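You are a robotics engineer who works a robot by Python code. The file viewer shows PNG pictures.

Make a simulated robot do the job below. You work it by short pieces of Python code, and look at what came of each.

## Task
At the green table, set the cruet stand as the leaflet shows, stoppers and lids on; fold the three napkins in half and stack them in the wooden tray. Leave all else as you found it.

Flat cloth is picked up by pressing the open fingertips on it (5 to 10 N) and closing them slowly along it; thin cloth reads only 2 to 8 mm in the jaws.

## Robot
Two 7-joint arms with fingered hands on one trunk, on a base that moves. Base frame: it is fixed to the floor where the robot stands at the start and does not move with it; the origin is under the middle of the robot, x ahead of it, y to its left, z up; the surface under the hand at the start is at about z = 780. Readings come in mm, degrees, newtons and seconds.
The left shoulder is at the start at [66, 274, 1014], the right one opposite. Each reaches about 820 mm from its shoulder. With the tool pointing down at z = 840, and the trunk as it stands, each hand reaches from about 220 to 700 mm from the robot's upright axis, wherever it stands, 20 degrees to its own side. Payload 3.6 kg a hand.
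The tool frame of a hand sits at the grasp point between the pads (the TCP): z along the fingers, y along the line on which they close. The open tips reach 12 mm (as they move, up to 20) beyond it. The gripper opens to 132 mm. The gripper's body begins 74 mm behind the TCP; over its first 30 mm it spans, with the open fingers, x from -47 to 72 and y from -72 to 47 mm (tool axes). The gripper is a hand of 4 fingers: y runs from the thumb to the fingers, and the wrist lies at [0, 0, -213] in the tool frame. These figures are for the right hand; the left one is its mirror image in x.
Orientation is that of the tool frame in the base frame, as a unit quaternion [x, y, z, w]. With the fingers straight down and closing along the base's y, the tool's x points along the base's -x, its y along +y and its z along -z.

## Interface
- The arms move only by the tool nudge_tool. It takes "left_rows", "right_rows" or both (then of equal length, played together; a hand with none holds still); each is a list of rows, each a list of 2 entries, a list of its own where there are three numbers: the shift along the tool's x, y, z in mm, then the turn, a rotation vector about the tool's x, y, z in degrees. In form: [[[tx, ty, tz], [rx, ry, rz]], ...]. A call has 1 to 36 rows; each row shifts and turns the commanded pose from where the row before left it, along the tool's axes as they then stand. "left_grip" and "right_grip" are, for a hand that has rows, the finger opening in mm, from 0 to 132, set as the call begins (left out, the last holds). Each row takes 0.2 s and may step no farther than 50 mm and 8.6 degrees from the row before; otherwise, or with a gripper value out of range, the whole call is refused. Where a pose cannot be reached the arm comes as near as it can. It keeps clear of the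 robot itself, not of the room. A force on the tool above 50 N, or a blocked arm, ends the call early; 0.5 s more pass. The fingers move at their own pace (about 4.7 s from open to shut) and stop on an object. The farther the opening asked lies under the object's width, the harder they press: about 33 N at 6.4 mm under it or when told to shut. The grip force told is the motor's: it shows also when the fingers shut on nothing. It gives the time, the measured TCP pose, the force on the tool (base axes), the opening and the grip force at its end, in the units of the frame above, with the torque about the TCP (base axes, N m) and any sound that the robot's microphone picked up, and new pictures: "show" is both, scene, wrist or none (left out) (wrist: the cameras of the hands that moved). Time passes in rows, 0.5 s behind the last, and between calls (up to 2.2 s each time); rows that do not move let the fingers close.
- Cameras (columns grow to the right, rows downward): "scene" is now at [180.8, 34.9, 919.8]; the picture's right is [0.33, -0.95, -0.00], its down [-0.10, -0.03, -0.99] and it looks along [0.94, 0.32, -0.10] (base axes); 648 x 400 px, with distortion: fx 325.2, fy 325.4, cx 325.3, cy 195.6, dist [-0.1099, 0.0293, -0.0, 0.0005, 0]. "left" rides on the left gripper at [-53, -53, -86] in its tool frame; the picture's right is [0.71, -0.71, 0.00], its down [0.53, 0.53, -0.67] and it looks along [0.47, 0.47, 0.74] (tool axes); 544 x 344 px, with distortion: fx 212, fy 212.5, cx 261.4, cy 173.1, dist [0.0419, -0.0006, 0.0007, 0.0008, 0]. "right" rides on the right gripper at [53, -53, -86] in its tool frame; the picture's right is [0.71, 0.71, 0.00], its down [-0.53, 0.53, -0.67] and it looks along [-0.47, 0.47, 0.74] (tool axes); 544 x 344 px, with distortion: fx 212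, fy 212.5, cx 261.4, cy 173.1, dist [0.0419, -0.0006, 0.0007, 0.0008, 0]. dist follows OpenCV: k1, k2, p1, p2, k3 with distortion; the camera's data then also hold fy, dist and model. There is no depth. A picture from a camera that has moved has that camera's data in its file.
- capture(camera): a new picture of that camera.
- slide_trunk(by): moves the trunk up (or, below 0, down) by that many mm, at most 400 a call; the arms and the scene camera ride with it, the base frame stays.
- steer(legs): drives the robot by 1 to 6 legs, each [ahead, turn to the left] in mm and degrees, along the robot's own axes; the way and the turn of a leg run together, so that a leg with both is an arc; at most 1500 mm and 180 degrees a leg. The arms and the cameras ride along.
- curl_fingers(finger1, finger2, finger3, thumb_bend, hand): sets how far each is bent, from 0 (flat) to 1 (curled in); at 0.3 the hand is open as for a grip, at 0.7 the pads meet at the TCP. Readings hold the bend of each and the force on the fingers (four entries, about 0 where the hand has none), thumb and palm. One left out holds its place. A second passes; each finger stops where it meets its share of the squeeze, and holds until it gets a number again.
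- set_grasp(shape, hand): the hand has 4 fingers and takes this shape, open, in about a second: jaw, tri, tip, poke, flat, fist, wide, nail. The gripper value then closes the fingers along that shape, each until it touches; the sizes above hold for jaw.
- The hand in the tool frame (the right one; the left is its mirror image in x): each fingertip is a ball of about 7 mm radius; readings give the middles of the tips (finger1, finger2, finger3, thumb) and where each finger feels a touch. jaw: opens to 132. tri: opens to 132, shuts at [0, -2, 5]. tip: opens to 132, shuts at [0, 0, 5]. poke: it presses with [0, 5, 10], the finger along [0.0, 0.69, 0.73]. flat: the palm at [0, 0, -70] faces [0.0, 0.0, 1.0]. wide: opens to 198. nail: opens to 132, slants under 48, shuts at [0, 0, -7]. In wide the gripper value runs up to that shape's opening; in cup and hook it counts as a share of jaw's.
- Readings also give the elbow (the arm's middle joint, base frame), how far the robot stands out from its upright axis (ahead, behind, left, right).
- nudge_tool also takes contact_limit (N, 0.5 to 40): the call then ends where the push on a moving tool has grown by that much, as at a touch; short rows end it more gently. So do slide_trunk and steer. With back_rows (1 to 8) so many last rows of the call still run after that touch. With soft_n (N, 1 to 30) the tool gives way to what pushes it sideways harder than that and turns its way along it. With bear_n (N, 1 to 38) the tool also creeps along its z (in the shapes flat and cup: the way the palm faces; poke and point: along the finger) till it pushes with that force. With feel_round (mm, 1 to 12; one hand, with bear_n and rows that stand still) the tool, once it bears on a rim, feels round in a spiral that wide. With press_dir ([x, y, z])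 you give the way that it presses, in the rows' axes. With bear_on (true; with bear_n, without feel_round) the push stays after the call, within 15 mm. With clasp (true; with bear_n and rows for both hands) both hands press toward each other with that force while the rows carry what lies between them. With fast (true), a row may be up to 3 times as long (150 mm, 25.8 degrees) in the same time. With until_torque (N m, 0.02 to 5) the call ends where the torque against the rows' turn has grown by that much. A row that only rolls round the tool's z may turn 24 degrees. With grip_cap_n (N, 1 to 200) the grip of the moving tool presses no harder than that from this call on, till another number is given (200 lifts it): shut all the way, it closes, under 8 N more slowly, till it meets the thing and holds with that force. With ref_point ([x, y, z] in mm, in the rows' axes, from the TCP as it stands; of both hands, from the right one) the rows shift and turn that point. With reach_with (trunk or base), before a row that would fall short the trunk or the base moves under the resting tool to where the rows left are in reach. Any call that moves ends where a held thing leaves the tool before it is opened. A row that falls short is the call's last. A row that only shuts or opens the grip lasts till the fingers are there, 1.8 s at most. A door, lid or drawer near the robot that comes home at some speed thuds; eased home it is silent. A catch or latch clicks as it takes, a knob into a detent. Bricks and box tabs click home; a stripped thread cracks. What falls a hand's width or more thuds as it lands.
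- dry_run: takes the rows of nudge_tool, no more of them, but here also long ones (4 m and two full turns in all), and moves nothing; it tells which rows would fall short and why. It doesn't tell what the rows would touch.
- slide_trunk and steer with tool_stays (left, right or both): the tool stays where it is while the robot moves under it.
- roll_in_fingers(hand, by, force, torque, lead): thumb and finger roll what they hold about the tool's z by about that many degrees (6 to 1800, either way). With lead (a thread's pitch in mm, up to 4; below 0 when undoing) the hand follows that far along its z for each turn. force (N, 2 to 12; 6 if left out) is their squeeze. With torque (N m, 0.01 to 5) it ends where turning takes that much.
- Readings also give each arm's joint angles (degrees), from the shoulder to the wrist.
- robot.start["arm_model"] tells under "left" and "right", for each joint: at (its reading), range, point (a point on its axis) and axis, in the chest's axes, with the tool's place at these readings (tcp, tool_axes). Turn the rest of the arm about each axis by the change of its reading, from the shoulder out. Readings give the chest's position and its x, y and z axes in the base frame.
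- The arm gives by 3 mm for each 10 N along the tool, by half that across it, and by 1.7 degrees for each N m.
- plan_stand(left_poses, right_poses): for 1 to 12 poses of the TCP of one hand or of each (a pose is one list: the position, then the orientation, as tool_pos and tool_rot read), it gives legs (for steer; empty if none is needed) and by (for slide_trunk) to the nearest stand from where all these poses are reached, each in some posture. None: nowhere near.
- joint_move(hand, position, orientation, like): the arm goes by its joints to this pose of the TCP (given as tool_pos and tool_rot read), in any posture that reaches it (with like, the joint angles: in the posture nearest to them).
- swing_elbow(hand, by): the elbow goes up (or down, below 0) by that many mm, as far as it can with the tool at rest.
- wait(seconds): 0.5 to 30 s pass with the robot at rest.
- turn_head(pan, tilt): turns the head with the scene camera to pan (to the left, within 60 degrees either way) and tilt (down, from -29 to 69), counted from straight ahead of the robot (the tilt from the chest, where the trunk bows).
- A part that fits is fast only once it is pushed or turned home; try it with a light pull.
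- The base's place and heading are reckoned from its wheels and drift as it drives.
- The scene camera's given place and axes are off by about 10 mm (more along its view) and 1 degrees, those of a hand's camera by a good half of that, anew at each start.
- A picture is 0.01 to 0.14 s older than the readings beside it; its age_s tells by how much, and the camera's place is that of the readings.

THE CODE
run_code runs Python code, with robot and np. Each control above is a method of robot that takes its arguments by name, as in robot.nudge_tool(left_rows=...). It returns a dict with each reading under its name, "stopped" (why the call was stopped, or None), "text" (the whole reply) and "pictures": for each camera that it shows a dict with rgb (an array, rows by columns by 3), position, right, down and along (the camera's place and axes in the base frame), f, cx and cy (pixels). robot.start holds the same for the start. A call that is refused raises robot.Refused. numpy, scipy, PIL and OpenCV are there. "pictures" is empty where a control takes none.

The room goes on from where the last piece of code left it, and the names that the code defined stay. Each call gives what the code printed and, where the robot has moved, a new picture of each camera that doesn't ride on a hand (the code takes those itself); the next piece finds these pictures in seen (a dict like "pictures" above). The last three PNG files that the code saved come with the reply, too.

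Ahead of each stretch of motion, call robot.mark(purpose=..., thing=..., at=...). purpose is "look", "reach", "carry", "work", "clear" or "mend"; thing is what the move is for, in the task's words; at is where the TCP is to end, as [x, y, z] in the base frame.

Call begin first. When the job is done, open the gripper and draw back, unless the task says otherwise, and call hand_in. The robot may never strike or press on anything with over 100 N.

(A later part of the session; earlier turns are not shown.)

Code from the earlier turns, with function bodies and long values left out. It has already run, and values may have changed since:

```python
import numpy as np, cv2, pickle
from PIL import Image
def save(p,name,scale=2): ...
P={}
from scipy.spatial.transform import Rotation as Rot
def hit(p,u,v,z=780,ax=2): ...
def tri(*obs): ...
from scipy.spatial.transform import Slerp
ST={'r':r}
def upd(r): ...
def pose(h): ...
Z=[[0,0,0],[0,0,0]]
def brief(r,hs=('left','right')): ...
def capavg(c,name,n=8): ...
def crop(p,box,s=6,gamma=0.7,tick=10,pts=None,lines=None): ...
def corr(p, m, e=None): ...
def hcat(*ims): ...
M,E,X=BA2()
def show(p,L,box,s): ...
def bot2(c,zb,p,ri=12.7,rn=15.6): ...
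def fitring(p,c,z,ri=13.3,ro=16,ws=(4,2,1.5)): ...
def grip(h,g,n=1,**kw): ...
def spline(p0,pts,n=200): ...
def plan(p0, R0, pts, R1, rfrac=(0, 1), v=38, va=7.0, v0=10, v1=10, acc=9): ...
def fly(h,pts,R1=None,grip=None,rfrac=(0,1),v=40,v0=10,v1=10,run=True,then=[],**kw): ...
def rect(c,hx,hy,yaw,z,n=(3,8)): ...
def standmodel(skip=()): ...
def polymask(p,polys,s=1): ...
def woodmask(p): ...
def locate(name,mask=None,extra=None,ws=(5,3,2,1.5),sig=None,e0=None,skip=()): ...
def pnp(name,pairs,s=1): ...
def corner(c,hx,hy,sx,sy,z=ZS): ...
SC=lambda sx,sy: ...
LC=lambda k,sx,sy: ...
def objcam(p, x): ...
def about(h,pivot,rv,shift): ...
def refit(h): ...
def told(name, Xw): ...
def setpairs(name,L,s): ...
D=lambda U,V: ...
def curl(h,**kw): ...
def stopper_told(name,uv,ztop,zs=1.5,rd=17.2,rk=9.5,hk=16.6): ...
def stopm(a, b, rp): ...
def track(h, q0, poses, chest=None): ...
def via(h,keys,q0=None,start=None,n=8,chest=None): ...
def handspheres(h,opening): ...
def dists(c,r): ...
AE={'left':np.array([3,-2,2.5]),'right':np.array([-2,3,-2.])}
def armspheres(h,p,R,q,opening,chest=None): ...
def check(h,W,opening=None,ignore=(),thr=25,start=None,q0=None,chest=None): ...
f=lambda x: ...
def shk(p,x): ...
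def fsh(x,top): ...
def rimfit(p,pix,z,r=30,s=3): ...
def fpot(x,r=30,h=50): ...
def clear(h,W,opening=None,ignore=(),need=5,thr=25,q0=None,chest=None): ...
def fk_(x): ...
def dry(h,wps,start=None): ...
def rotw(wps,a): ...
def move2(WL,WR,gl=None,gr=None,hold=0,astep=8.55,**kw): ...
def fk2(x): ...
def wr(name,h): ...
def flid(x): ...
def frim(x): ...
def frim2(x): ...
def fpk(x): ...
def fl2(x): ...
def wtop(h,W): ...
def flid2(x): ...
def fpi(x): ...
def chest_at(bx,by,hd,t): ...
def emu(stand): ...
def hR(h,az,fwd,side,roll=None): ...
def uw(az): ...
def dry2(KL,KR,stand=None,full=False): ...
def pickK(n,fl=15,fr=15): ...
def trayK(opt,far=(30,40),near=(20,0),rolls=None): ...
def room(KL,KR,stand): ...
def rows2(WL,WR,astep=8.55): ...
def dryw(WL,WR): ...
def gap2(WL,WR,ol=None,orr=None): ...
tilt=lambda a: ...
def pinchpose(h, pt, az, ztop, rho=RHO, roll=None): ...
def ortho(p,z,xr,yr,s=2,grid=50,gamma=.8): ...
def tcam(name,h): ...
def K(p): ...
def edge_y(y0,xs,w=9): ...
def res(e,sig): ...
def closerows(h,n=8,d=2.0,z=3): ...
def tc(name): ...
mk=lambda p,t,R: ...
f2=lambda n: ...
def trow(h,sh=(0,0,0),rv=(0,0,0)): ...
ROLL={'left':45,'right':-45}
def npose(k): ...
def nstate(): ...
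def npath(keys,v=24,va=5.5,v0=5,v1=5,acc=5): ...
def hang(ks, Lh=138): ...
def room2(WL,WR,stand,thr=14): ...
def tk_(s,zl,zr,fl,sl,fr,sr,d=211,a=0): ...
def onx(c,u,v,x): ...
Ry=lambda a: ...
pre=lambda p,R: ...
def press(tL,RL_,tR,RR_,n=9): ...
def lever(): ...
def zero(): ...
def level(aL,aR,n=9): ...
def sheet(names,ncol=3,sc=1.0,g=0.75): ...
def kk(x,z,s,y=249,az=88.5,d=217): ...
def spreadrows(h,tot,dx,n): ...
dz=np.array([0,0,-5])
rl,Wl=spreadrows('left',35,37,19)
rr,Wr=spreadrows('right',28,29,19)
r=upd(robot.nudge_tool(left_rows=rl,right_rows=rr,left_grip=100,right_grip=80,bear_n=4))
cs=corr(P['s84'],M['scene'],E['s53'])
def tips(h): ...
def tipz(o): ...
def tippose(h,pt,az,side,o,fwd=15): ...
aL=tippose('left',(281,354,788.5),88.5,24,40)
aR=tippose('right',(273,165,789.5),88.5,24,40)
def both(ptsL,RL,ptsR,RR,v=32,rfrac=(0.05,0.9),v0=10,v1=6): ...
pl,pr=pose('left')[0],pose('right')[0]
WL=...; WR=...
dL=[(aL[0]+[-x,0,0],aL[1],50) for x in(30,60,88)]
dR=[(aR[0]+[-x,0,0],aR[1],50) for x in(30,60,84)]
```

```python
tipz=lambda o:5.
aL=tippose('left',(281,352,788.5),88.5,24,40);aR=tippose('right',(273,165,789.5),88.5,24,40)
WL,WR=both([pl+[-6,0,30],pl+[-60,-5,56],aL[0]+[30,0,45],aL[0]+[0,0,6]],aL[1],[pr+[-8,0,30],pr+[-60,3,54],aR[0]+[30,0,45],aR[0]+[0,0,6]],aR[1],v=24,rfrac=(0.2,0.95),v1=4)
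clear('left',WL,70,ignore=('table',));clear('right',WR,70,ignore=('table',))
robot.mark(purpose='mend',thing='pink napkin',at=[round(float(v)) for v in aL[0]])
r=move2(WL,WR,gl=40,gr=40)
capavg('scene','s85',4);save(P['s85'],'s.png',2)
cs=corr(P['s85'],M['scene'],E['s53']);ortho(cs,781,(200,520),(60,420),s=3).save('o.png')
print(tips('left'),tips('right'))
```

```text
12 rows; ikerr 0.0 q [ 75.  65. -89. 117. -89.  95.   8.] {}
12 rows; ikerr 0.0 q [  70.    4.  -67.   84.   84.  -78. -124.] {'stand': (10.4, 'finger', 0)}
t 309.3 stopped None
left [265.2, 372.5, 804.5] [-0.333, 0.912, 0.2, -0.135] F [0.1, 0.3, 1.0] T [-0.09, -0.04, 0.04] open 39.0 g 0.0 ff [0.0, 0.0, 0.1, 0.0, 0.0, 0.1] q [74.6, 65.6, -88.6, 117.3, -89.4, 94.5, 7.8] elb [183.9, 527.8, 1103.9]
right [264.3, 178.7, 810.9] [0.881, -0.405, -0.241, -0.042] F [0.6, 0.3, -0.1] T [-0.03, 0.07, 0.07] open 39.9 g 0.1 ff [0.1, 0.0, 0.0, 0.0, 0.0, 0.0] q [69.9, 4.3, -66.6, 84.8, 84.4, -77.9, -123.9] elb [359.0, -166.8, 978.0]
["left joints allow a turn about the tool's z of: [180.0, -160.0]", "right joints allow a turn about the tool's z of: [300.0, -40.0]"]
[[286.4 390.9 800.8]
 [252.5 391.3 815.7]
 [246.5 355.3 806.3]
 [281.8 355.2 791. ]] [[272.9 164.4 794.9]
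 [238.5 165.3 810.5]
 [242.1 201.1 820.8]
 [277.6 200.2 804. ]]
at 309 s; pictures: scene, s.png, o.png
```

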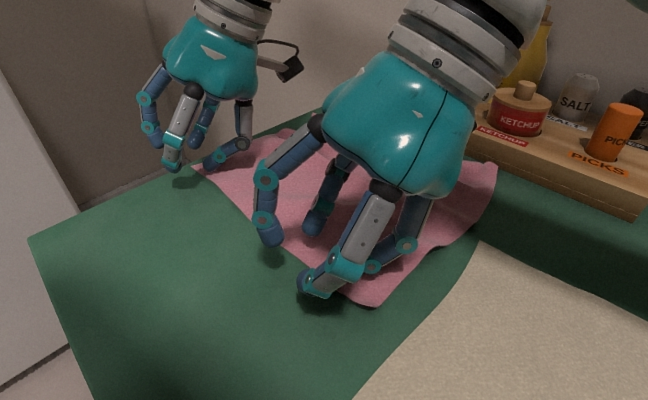

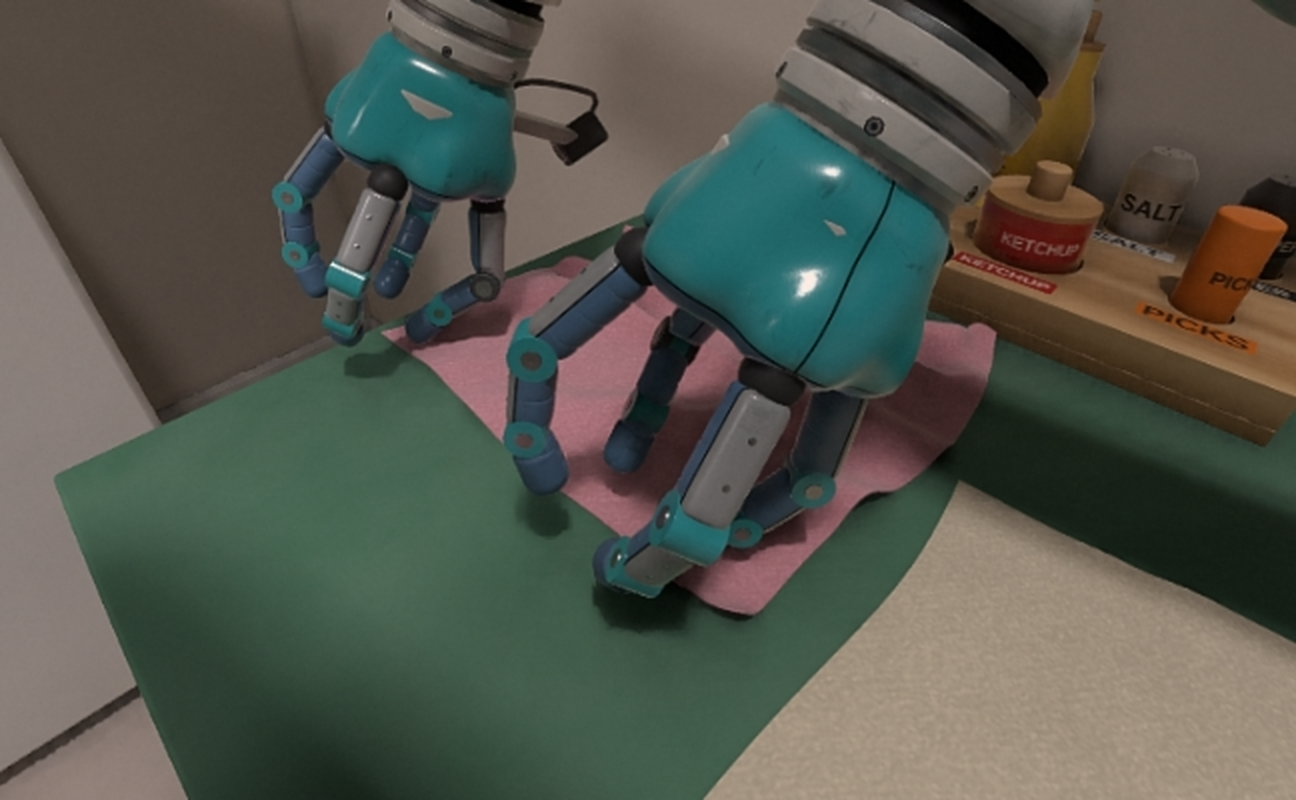

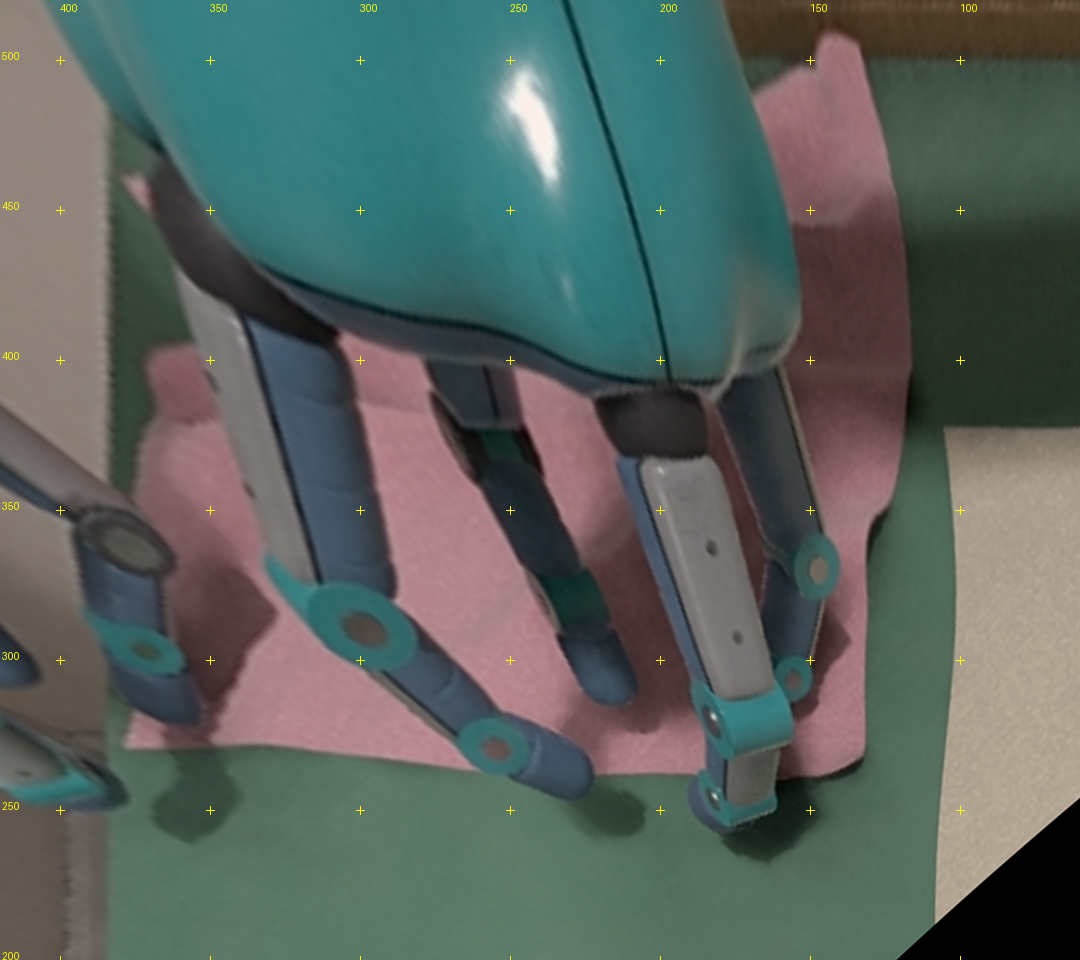

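```python
steps=[3,6,8,9,10,10,10,10,9,6,4]
rl=[Z]*4+[trow('left',(-s,-s*.02,0)) for s in steps];rr=[Z]*4+[trow('right',(-s*.93,-s*.02,0)) for s in steps]
robot.mark(purpose='mend',thing='pink napkin',at=[180,371,801])
r=upd(robot.nudge_tool(left_rows=rl,right_rows=rr,bear_n=5));brief(r)
capavg('scene','s86',4);capavg('left','l86',4);capavg('right','r86',4)
hcat(Image.fromarray(P['l86']['rgb']).resize((952,602),Image.LANCZOS),Image.fromarray(P['r86']['rgb']).resize((952,602),Image.LANCZOS)).save('h.png')
save(P['s86'],'s.png',2);print(tips('left'),tips('right'))
```

```text
t 312.8 stopped None
left [179.8, 370.0, 805.5] [-0.334, 0.911, 0.202, -0.135] F [0.1, 0.8, 0.7] T [-0.13, -0.01, 0.06] open 40.4 g 0.1 ff [0.0, 0.0, 0.1, 0.1, 0.1, 0.0] q [70.4, 73.3, -89.9, 135.2, -93.5, 92.7, 18.2] elb [145.0, 551.9, 1106.9]
right [181.4, 180.1, 800.9] [0.882, -0.405, -0.238, -0.042] F [2.2, 0.0, 3.6] T [-0.1, -0.07, 0.07] open 39.9 g 0.0 ff [3.2, 0.0, 0.0, 0.1, 0.1, 0.0] q [67.4, 0.4, -71.9, 94.9, 77.3, -75.6, -110.1] elb [343.0, -153.0, 960.0]
["left joints allow a turn about the tool's z of: [190.0, -150.0]", "right joints allow a turn about the tool's z of: [170.0, -60.0]"]
[[200.9 388.5 801.9]
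 [167.  388.7 816.8]
 [161.1 352.8 807.3]
 [195.7 351.7 792.4]] [[189.5 166.5 786.4]
 [155.6 166.7 800.4]
 [159.2 202.5 810.6]
 [194.7 201.6 794. ]]
at 313 s; pictures: scene, h.png, s.png
```

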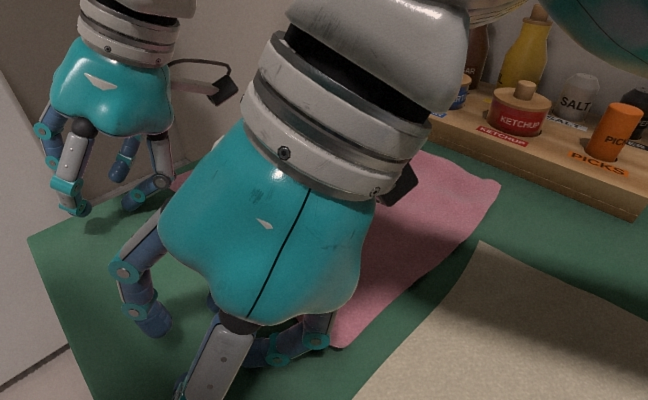

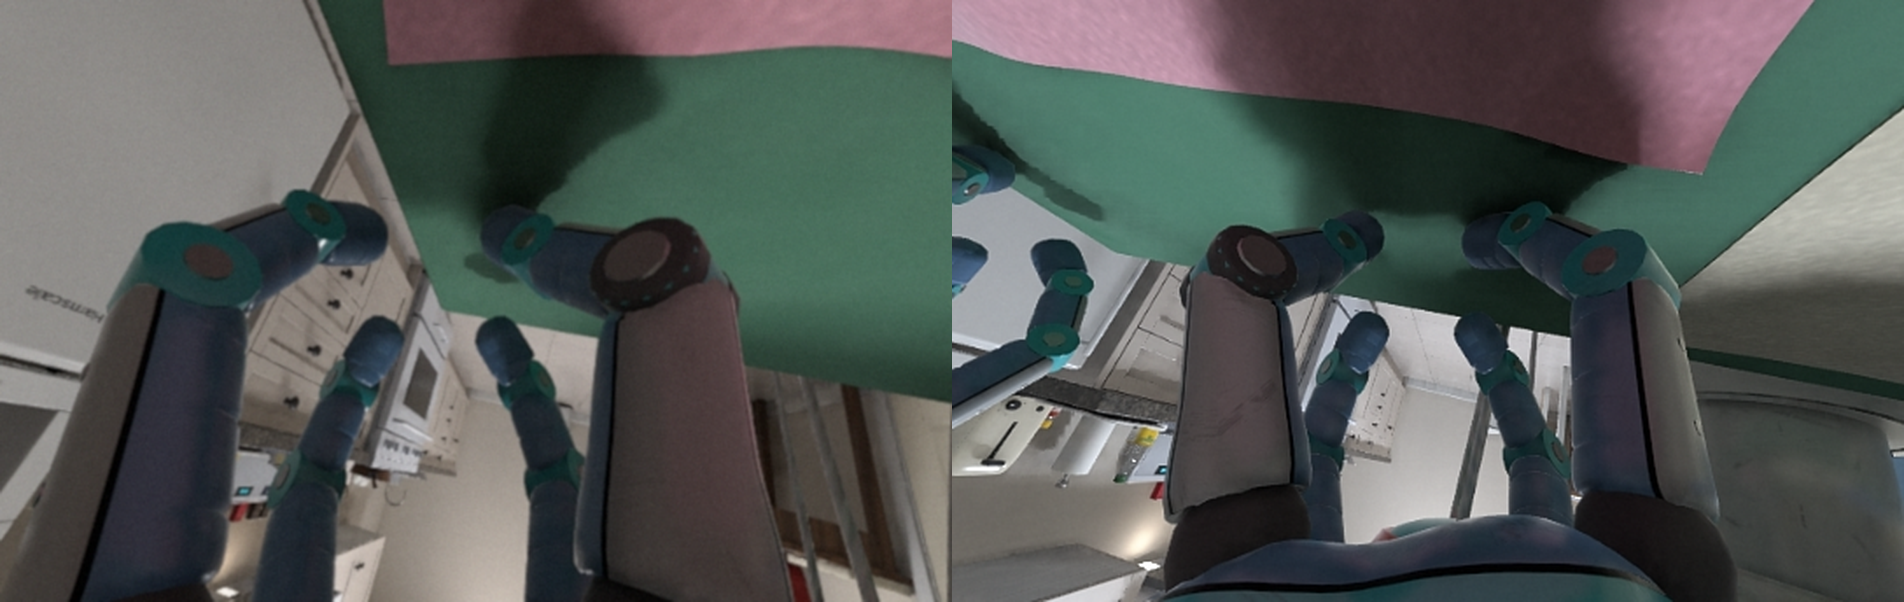

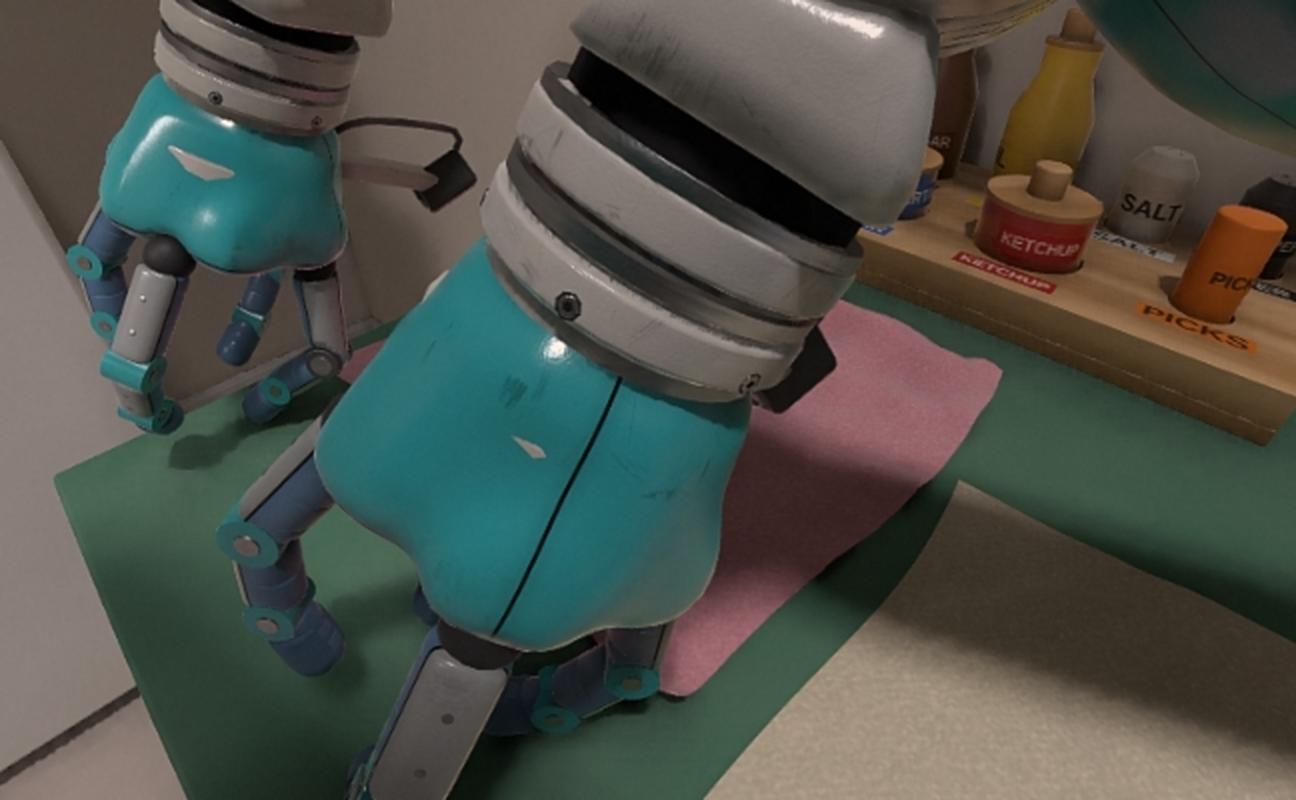

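```python
cl,cr=tc('l86'),tc('r86');s=952/544
print('L',[hit(cl,u/s,v/s,781).round(0)[:2] for u,v in[(388,65),(385,5),(560,55),(700,55),(830,46),(945,52)]])
print('R',[hit(cr,(u-952)/s,v/s,781).round(0)[:2] for u,v in[(1704,174),(1737,105),(1810,3),(1600,158),(1450,120),(1250,95),(1030,62),(956,40)]])
cs=corr(P['s86'],M['scene'],E['s53']);ortho(cs,781,(200,520),(60,420),s=3).save('o.png')
```

```text
L [array([232., 376.]), array([242., 373.]), array([234., 343.]), array([234., 322.]), array([235., 306.]), array([234., 293.])]
R [array([215., 126.]), array([230., 129.]), array([245., 130.]), array([217., 146.]), array([224., 178.]), array([227., 226.]), array([230., 287.]), array([234., 304.])]
at 313 s; pictures: o.png
```

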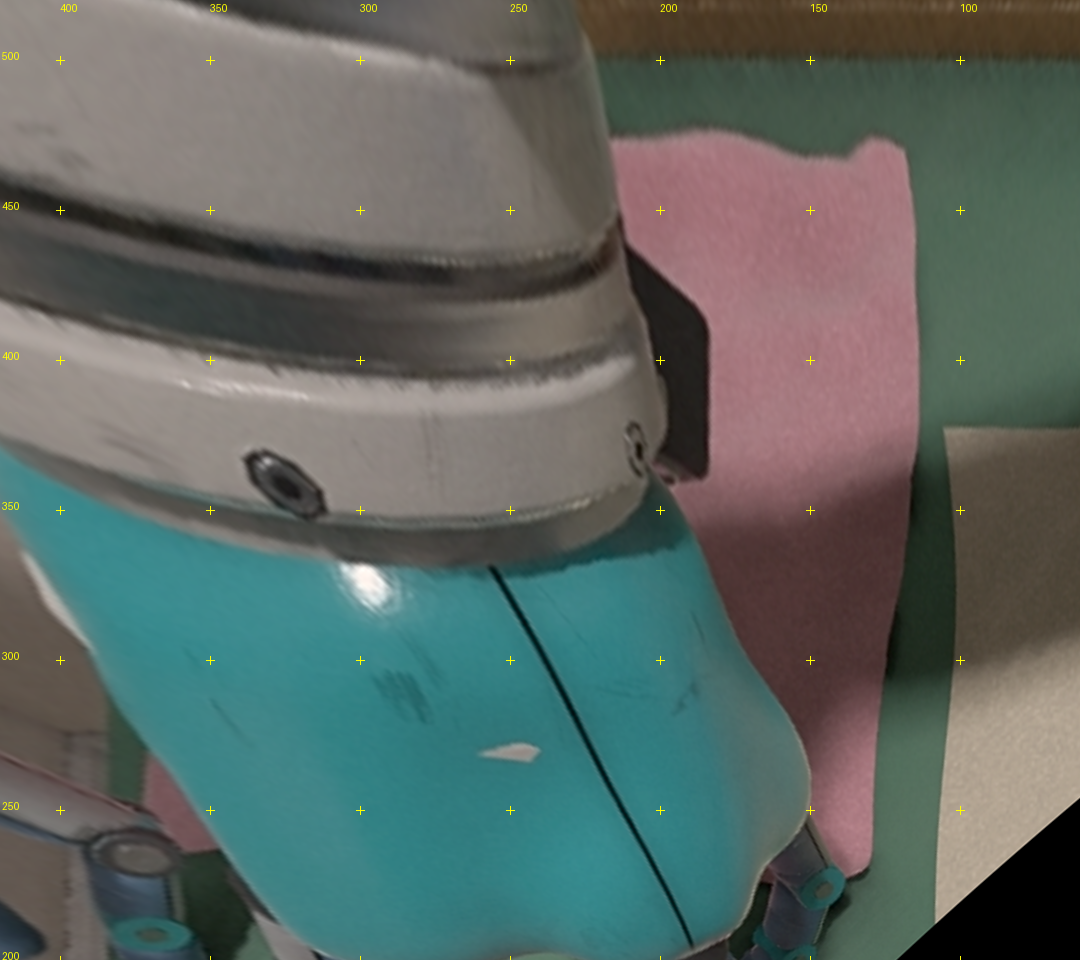

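```python
OP=94
tL,RL_=pinchpose('left',(358,346),88,781,OP/2+7,45);tR,RR_=pinchpose('right',(349,131),88,781,OP/2+7,-45)
pl,pr=pose('left')[0],pose('right')[0]
WL,WR=both([pl+[8,0,24],pl+[80,3,48],tL+[0,0,52]],RL_,[pr+[8,0,24],pr+[80,-6,52],tR+[0,0,52]],RR_,v=24,rfrac=(0.15,0.95),v1=6)
clear('left',WL,OP,ignore=('table',));clear('right',WR,OP,ignore=('table',));gap2(WL,WR,OP,OP);assert dryw(WL,WR)
robot.mark(purpose='reach',thing='pink napkin',at=[round(float(v)) for v in tL])
r=move2(WL,WR,gl=OP,gr=OP)
def look(i,xr=(200,520),yr=(60,420),n=4):
    capavg('scene','s%d'%i,n);capavg('left','l%d'%i,n);capavg('right','r%d'%i,n)
    g=lambda p:Image.fromarray((255*(p['rgb']/255.)**0.8).astype(np.uint8)).resize((952,602),Image.LANCZOS)
    hcat(g(P['l%d'%i]),g(P['r%d'%i])).save('h.png');save(P['s%d'%i],'s.png',2)
    if xr:ortho(corr(P['s%d'%i],M['scene'],E['s53']),781,xr,yr,s=3).save('o.png')
look(87)
```

```text
10 rows; ikerr 0.0 q [  79.   71.  -82.  118. -101.   87.    9.] {}
10 rows; ikerr 0.0 q [  81.   11.  -68.   90.   72.  -81. -121.] {}
gap between arms (85, 'finger', 'finger', 0)
10 rows: every row is in reach
t 315.3 stopped None
left [356.5, 382.9, 852.3] [-0.364, 0.922, 0.119, 0.05] F [1.0, 0.8, 0.1] T [-0.12, 0.15, 0.06] open 93.6 g 0.0 ff [0.0, 0.0, 0.0, 0.1, 0.0, 0.0] q [78.5, 70.6, -82.1, 118.3, -100.5, 87.4, 9.0] elb [168.9, 538.0, 1132.9]
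right [353.9, 163.7, 853.9] [0.909, -0.396, -0.052, -0.122] F [-0.1, 0.5, -0.3] T [-0.08, -0.02, 0.01] open 96.3 g 0.0 ff [0.0, 0.0, 0.0, 0.0, 0.1, 0.1] q [80.3, 10.8, -68.0, 90.8, 72.6, -81.0, -120.5] elb [386.3, -178.8, 1039.0]
["left joints allow a turn about the tool's z of: [180.0, -160.0]", "right joints allow a turn about the tool's z of: [230.0, -50.0]"]
at 315 s; pictures: scene, h.png, s.png, o.png
```

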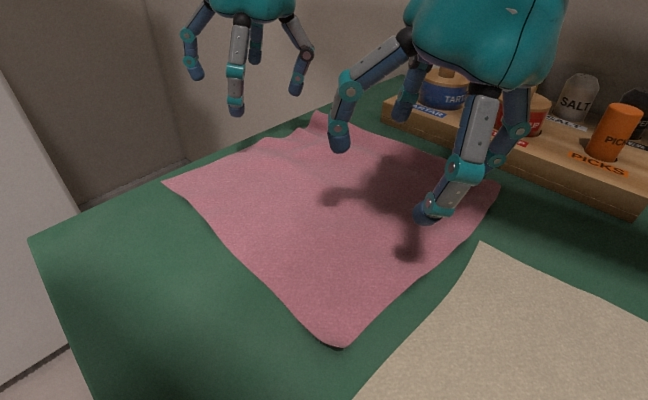

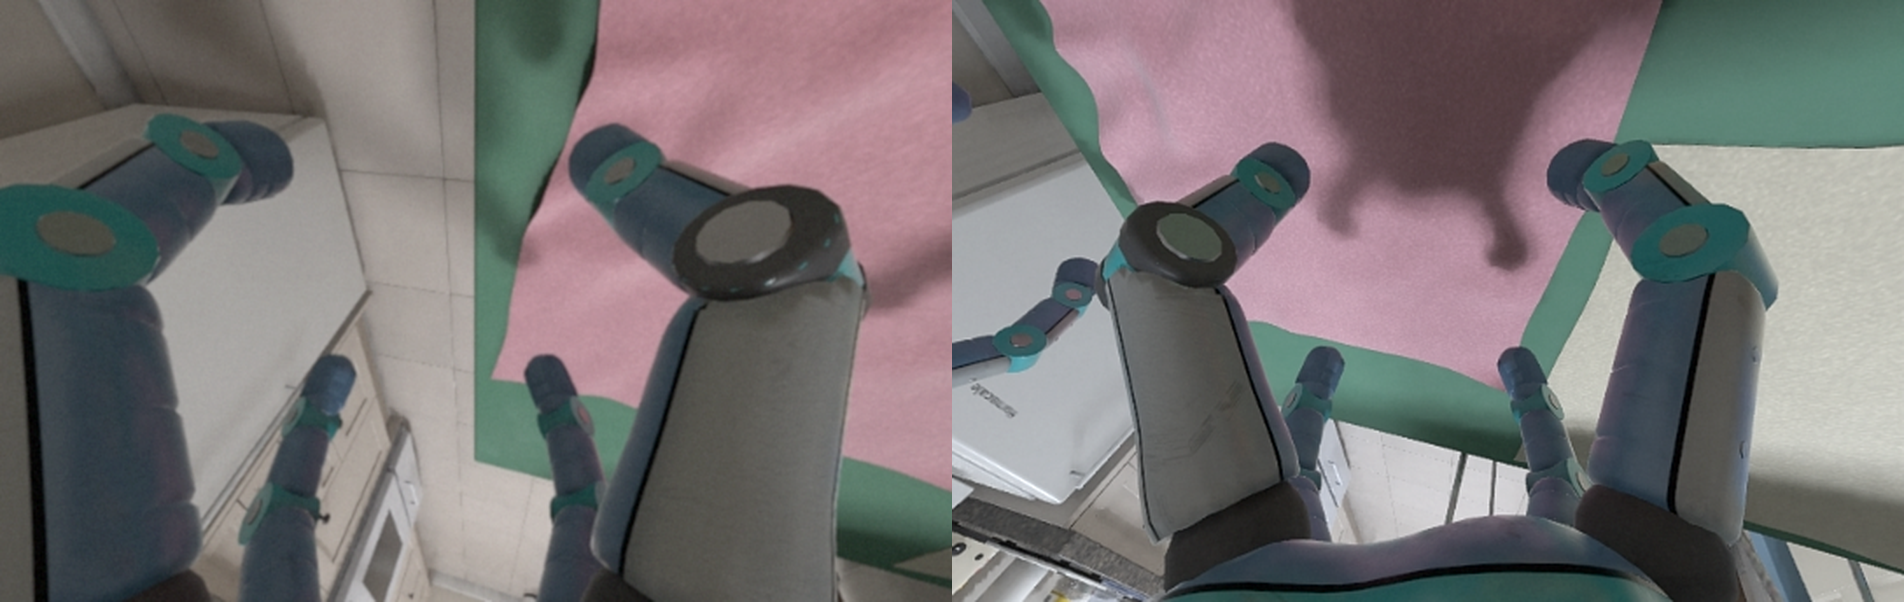

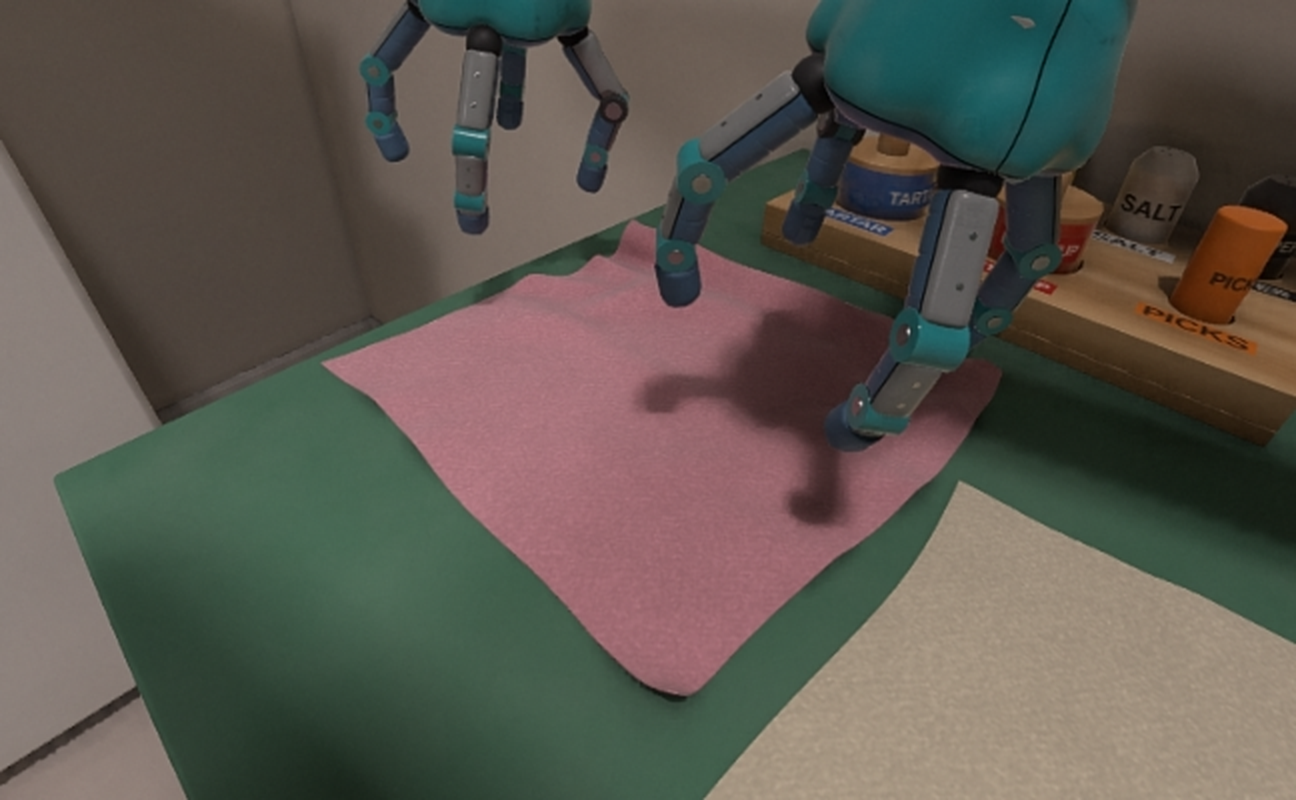

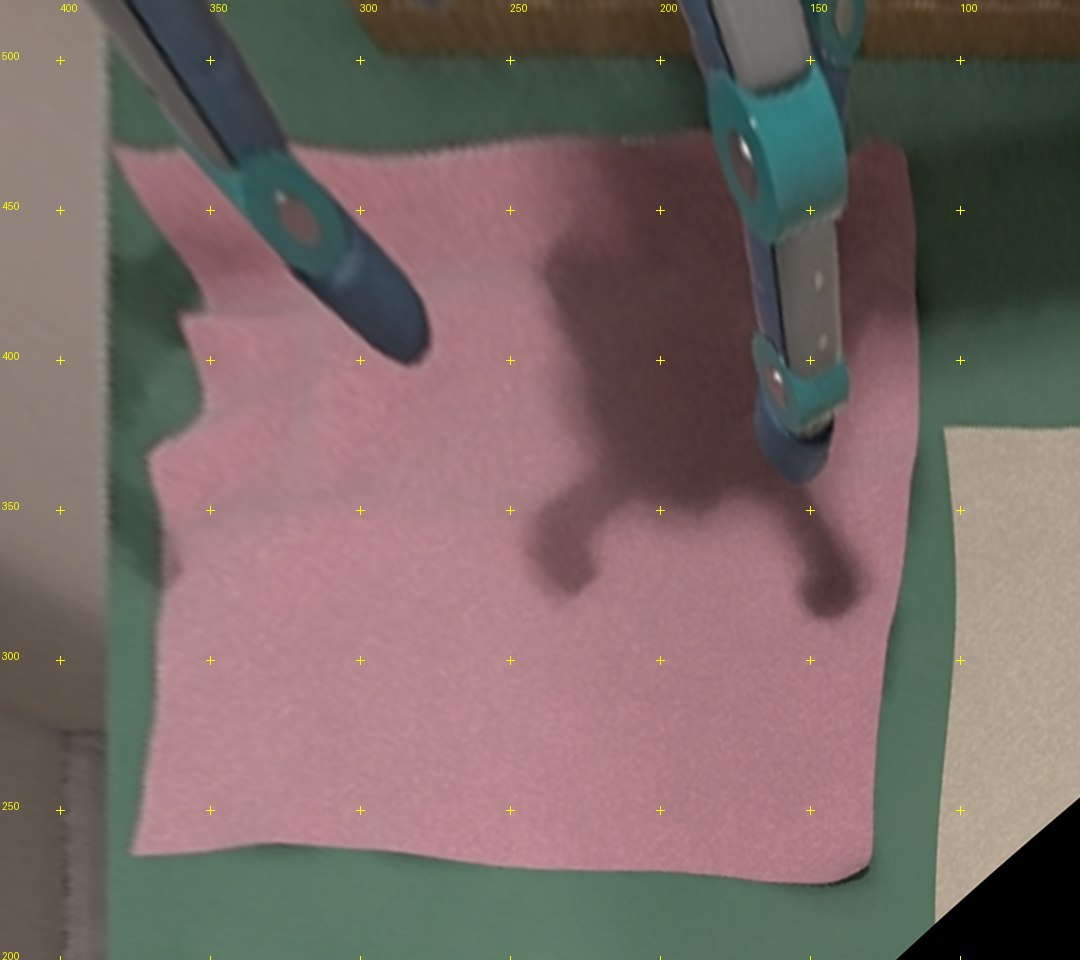

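```python
a=crop(P['s87'],(150,95,350,200),6,gamma=0.7);b=crop(P['l87'],(260,0,400,230),4,gamma=0.7);c=crop(P['r87'],(0,0,150,140),6,gamma=0.7)
a.save('a.png');hcat(b,c).save('b.png')
cs=corr(P['s87'],M['scene'],E['s53']);cl,cr=tc('l87'),tc('r87')
# project the left-camera edge and scene edge rays onto heights
hcat(ortho(cl,781,(200,480),(300,400),s=3),ortho(cr,781,(200,480),(90,400),s=3)).save('o.png')
```

```text
at 315 s; pictures: a.png, b.png, o.png
```

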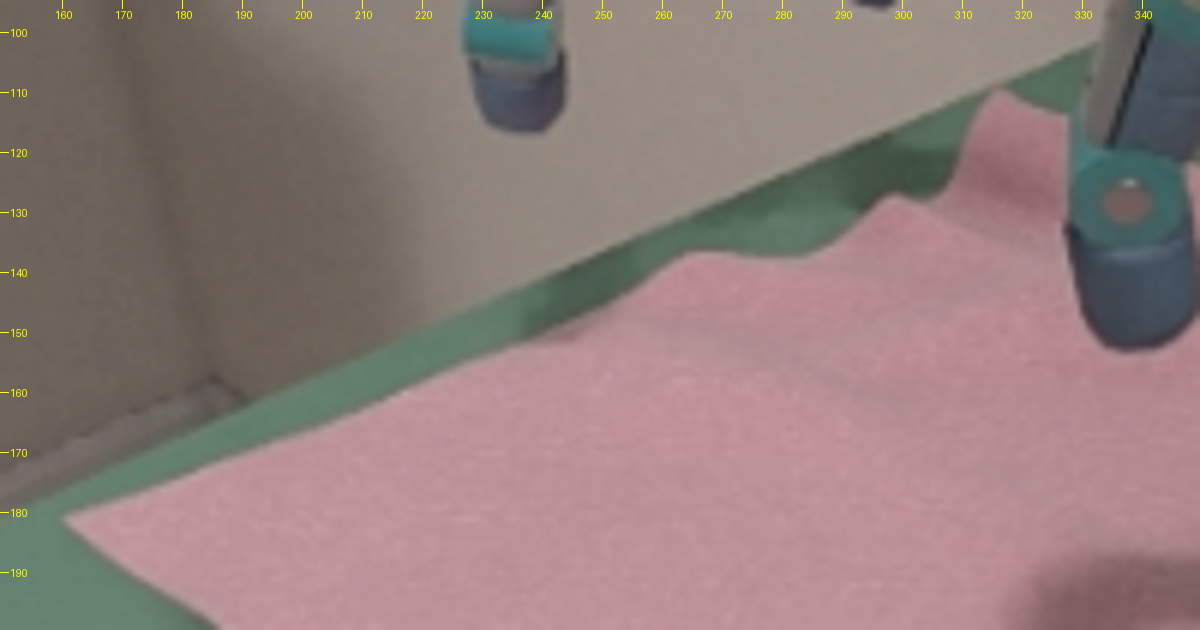

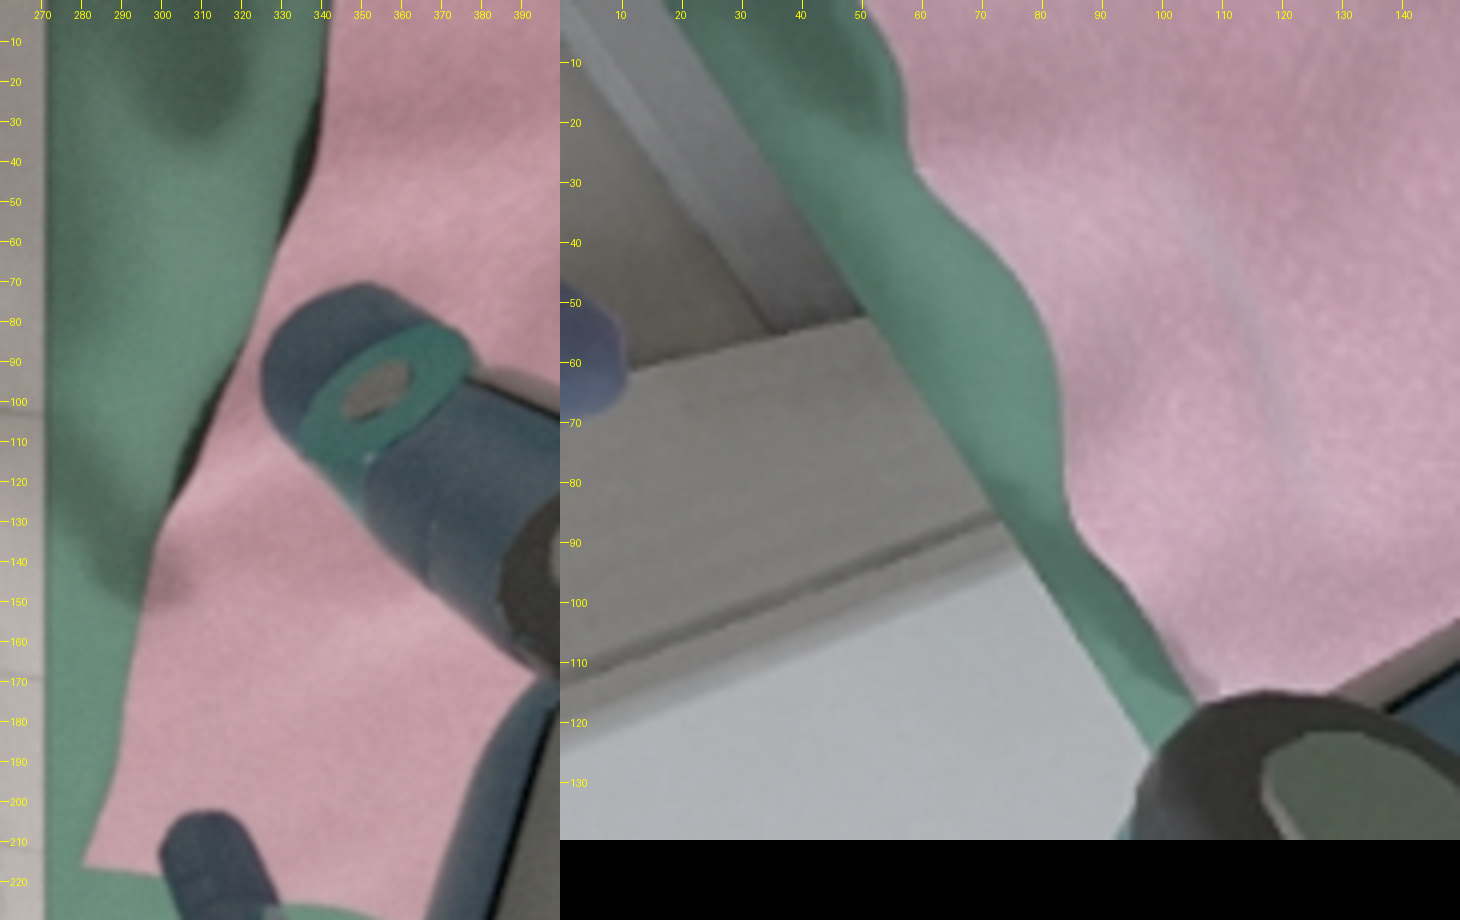

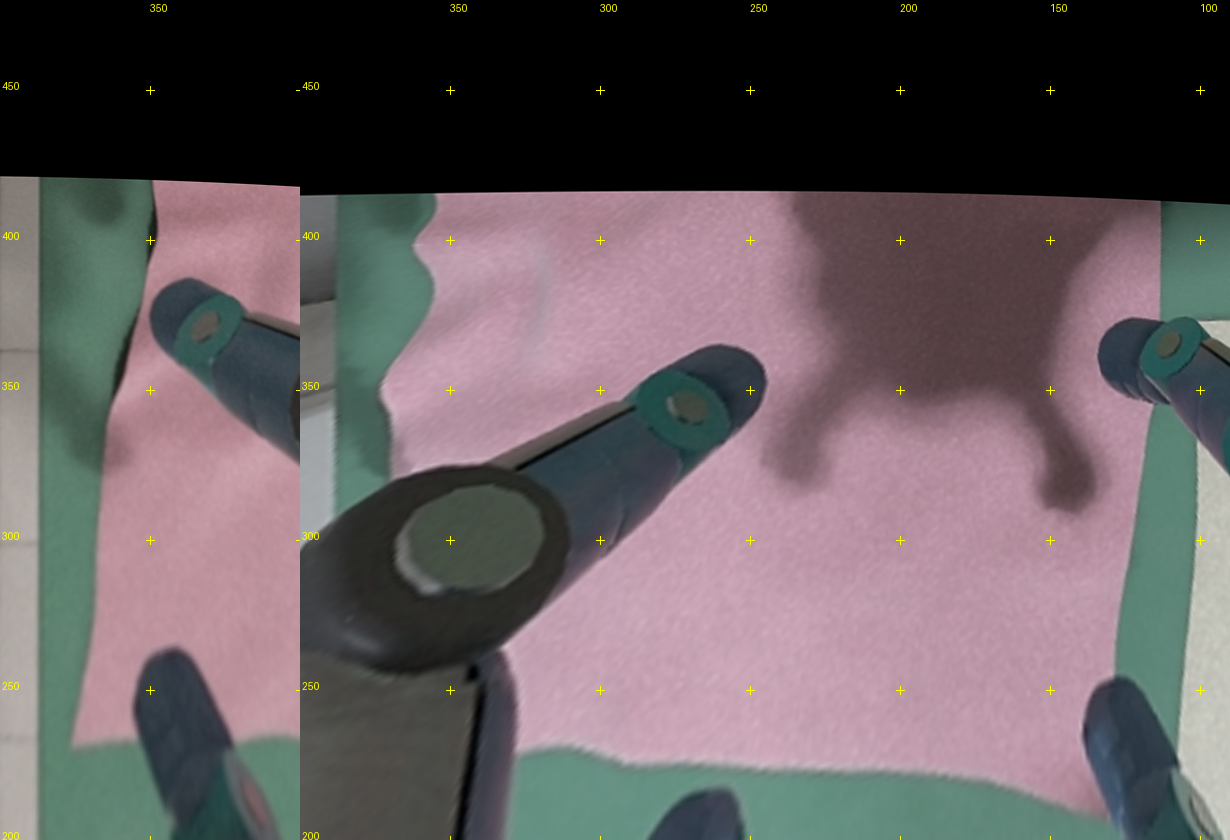

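```python
print(tri((cs,160,181),(cl,280,216)))
print(tri((cs,263,137),(cr,84.5,85),(cl,302,126)))
print(tri((cs,284,137),(cr,80,52),(cl,323,78)))
print(tri((cs,298,127),(cr,59,28),(cl,339,40)))
print(tri((cs,307,126),(cr,56,10),(cl,341,15)))
print(tri((cs,248,148),(cr,98,103),(cl,296,148)))
print(hit(cs,316,110,781),hit(cs,316,110,795))
print([hit(cs,u,v,781).round(1) for u,v in[(480,240.5)]], [hit(cr,u/1.75,v/1.75,781).round(1) for u,v in[(1643-952,143)]])
```

```text
(array([234.39, 375.55, 782.34]), [array([-0.9, -0.6]), array([ 0.6, -0.7])])
(array([355.73, 360.38, 790.06]), [array([-1.7, -0.8]), array([0.5, 1.8]), array([ 2.7, -4.3])])
(array([382.75, 352.44, 782.01]), [array([-0.5, -0.5]), array([ 0.7, -0.5]), array([ 0.4, -0. ])])
(array([402.42, 347.66, 790.26]), [array([-0.4, -0.7]), array([-0.1, -3.7]), array([-0.8,  4.6])])
(array([413.58, 346.75, 786.99]), [array([-2.3,  0.1]), array([-3.2, -5.7]), array([4.1, 2.4])])
(array([334.8 , 363.5 , 784.71]), [array([-2.3, -2.2]), array([2.1, 2.9]), array([ 2.7, -5.8])])
[469.21 380.33 781.  ] [445.97 358.03 795.  ]
[array([377.1, 104.6, 781. ])] [array([373.3, 103.5, 781. ])]
at 315 s; pictures: none, as the robot has not moved
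```

```python
for n in['l61','l64','l65','l66','l74','l84']:
    s=P[n]['state'];o=[n]
    for h,(fa,ne) in(('left',(3,2)),('right',(0,1))):
        R=Rot.from_quat(s[h+'_tool_rot']);t=np.array(s[h+'_tool_pos'])+AE[h]+R.apply(s[h+'_fingertips'])
        z=R.apply([0,0,1]);F=np.array(s[h+'_wrist_force']);T=np.array(s[h+'_torque'])
        o+=[h[0],'side %.2f'%np.degrees(np.arctan2(-z[0],-z[2])),'far-near dz %.1f'%(t[fa,2]-t[ne,2]),'z %.1f'%t[[fa,ne],2].mean(),F.tolist(),T.tolist(),s[h+'_finger forces'][:4]]
    print(*o)
print(ST['r']['left_wrist_force'],ST['r']['left_torque'],ST['r']['right_wrist_force'],ST['r']['right_torque'])
```

```text
l61 l side -0.07 far-near dz -0.3 z 788.9 [-0.1, -0.1, 9.2] [-0.34, 0.19, 0.05] [0.0, 0.0, 2.2, 0.0] r side -0.24 far-near dz -0.1 z 788.4 [0.7, -3.1, 9.7] [-0.23, -0.06, -0.01] [0.8, 0.6, 0.1, 0.1]
l64 l side 0.15 far-near dz 0.4 z 789.3 [0.1, 0.4, 6.7] [-0.25, 0.11, 0.01] [0.0, 0.0, 0.5, 0.0] r side -0.37 far-near dz 0.8 z 790.5 [0.9, -1.7, 2.0] [-0.03, 0.0, 0.0] [0.4, 0.0, 0.1, 0.1]
l65 l side -0.01 far-near dz -0.1 z 789.7 [2.8, 1.8, 9.6] [-0.41, 0.46, 0.07] [0.0, 0.1, 4.8, 0.0] r side 0.15 far-near dz 1.2 z 789.0 [0.0, -1.2, 6.4] [-0.16, -0.25, -0.01] [3.1, 0.0, 0.0, 0.0]
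l66 l side -0.09 far-near dz -0.7 z 789.5 [0.0, 3.3, 6.2] [-0.2, 0.1, 0.03] [0.0, 0.1, 0.3, 0.0] r side -0.25 far-near dz -0.5 z 789.1 [1.2, -0.5, 2.5] [-0.07, -0.08, 0.02] [0.7, 0.0, 0.1, 0.1]
l74 l side 0.49 far-near dz -0.5 z 788.5 [0.5, 1.4, 9.3] [-0.51, 0.42, 0.02] [0.0, 0.1, 0.2, 0.0] r side -0.85 far-near dz 1.0 z 791.0 [1.3, -2.3, 7.8] [-0.36, 0.27, 0.14] [0.1, 0.1, 0.0, 0.1]
l84 l side -0.01 far-near dz -0.5 z 788.3 [-0.4, -0.3, 3.4] [-0.24, 0.29, 0.02] [0.1, 0.1, 3.2, 0.0] r side -0.74 far-near dz 1.3 z 792.2 [-0.3, -1.8, 2.9] [-0.15, -0.04, -0.05] [0.1, 0.0, 0.0, 0.0]
[1.0, 0.8, 0.1] [-0.12, 0.15, 0.06] [-0.1, 0.5, -0.3] [-0.08, -0.02, 0.01]
at 315 s; pictures: none, as the robot has not moved
```

```python
F0=zero();AZ=86
tL,RL_=pinchpose('left',(354,338),86,781,OP/2+7,45);tR,RR_=pinchpose('right',(345.5,131),86,781,OP/2+7,-45)
print(tL,tR)
robot.mark(purpose='reach',thing='pink napkin',at=[round(float(v)) for v in tL])
WL=[(tL+[0,0,34],RL_),(tL+[0,0,18],RL_),(tL+[0,0,8],RL_),(tL+[0,0,3],RL_)];WR=[(tR+[0,0,36],RR_),(tR+[0,0,19],RR_),(tR+[0,0,8],RR_),(tR+[0,0,3],RR_)]
r=move2(WL,WR)
r=upd(robot.nudge_tool(left_rows=[Z]*6,right_rows=[Z]*6,bear_n=9));brief(r);lever()
look(88);print(tips('left'),tips('right'))
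```

```text
[353.18 374.5  800.21] [352.48 164.   803.01]
t 316.6 stopped None
left [352.7, 374.6, 803.2] [-0.348, 0.928, 0.12, 0.056] F [1.0, 1.2, 0.2] T [-0.18, 0.15, 0.05] open 93.6 g 0.0 ff [0.0, 0.0, 0.0, 0.0, 0.0, 0.1] q [73.7, 67.0, -84.7, 117.7, -107.7, 83.9, 10.8] elb [178.1, 533.1, 1106.0]
right [352.3, 164.4, 806.0] [0.902, -0.41, -0.045, -0.123] F [0.3, 0.4, 0.2] T [-0.07, 0.01, 0.03] open 96.3 g 0.1 ff [0.0, 0.1, 0.0, 0.0, 0.0, 0.1] q [76.4, 9.3, -72.4, 88.9, 67.6, -77.1, -119.0] elb [379.0, -179.2, 1013.9]
["left joints allow a turn about the tool's z of: [180.0, -170.0]", "right joints allow a turn about the tool's z of: [200.0, -50.0]"]
t 318.0 stopped None
left [353.0, 375.3, 799.5] [-0.347, 0.929, 0.117, 0.051] F [0.6, 1.2, 9.9] T [-0.44, 0.51, 0.01] open 93.3 g 0.0 ff [0.0, 0.0, 5.9, 0.1, 0.1, 0.0] q [73.2, 66.9, -84.6, 116.7, -107.4, 83.3, 9.7] elb [176.9, 533.0, 1103.9]
right [352.7, 164.9, 804.2] [0.903, -0.41, -0.042, -0.12] F [0.7, -1.6, 9.0] T [-0.45, -0.06, 0.01] open 93.8 g 0.1 ff [2.4, 0.5, 0.1, 0.0, 0.0, 0.0] q [76.6, 8.8, -72.6, 88.0, 67.6, -77.3, -119.3] elb [378.1, -175.9, 1014.0]
["left joints allow a turn about the tool's z of: [180.0, -180.0]", "right joints allow a turn about the tool's z of: [200.0, -50.0]"]
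load off the middle toward the far tip, mm (left,right): [-33.8   5.6]
[[397.4 409.2 807.2]
 [321.4 414.2 806.7]
 [316.3 343.1 788.8]
 [392.1 336.1 788.5]] [[383.8 129.5 790.4]
 [308.7 135.1 789.8]
 [312.8 208.1 809.1]
 [388.3 202.8 808.8]]
at 318 s; pictures: scene, h.png, s.png, o.png
```

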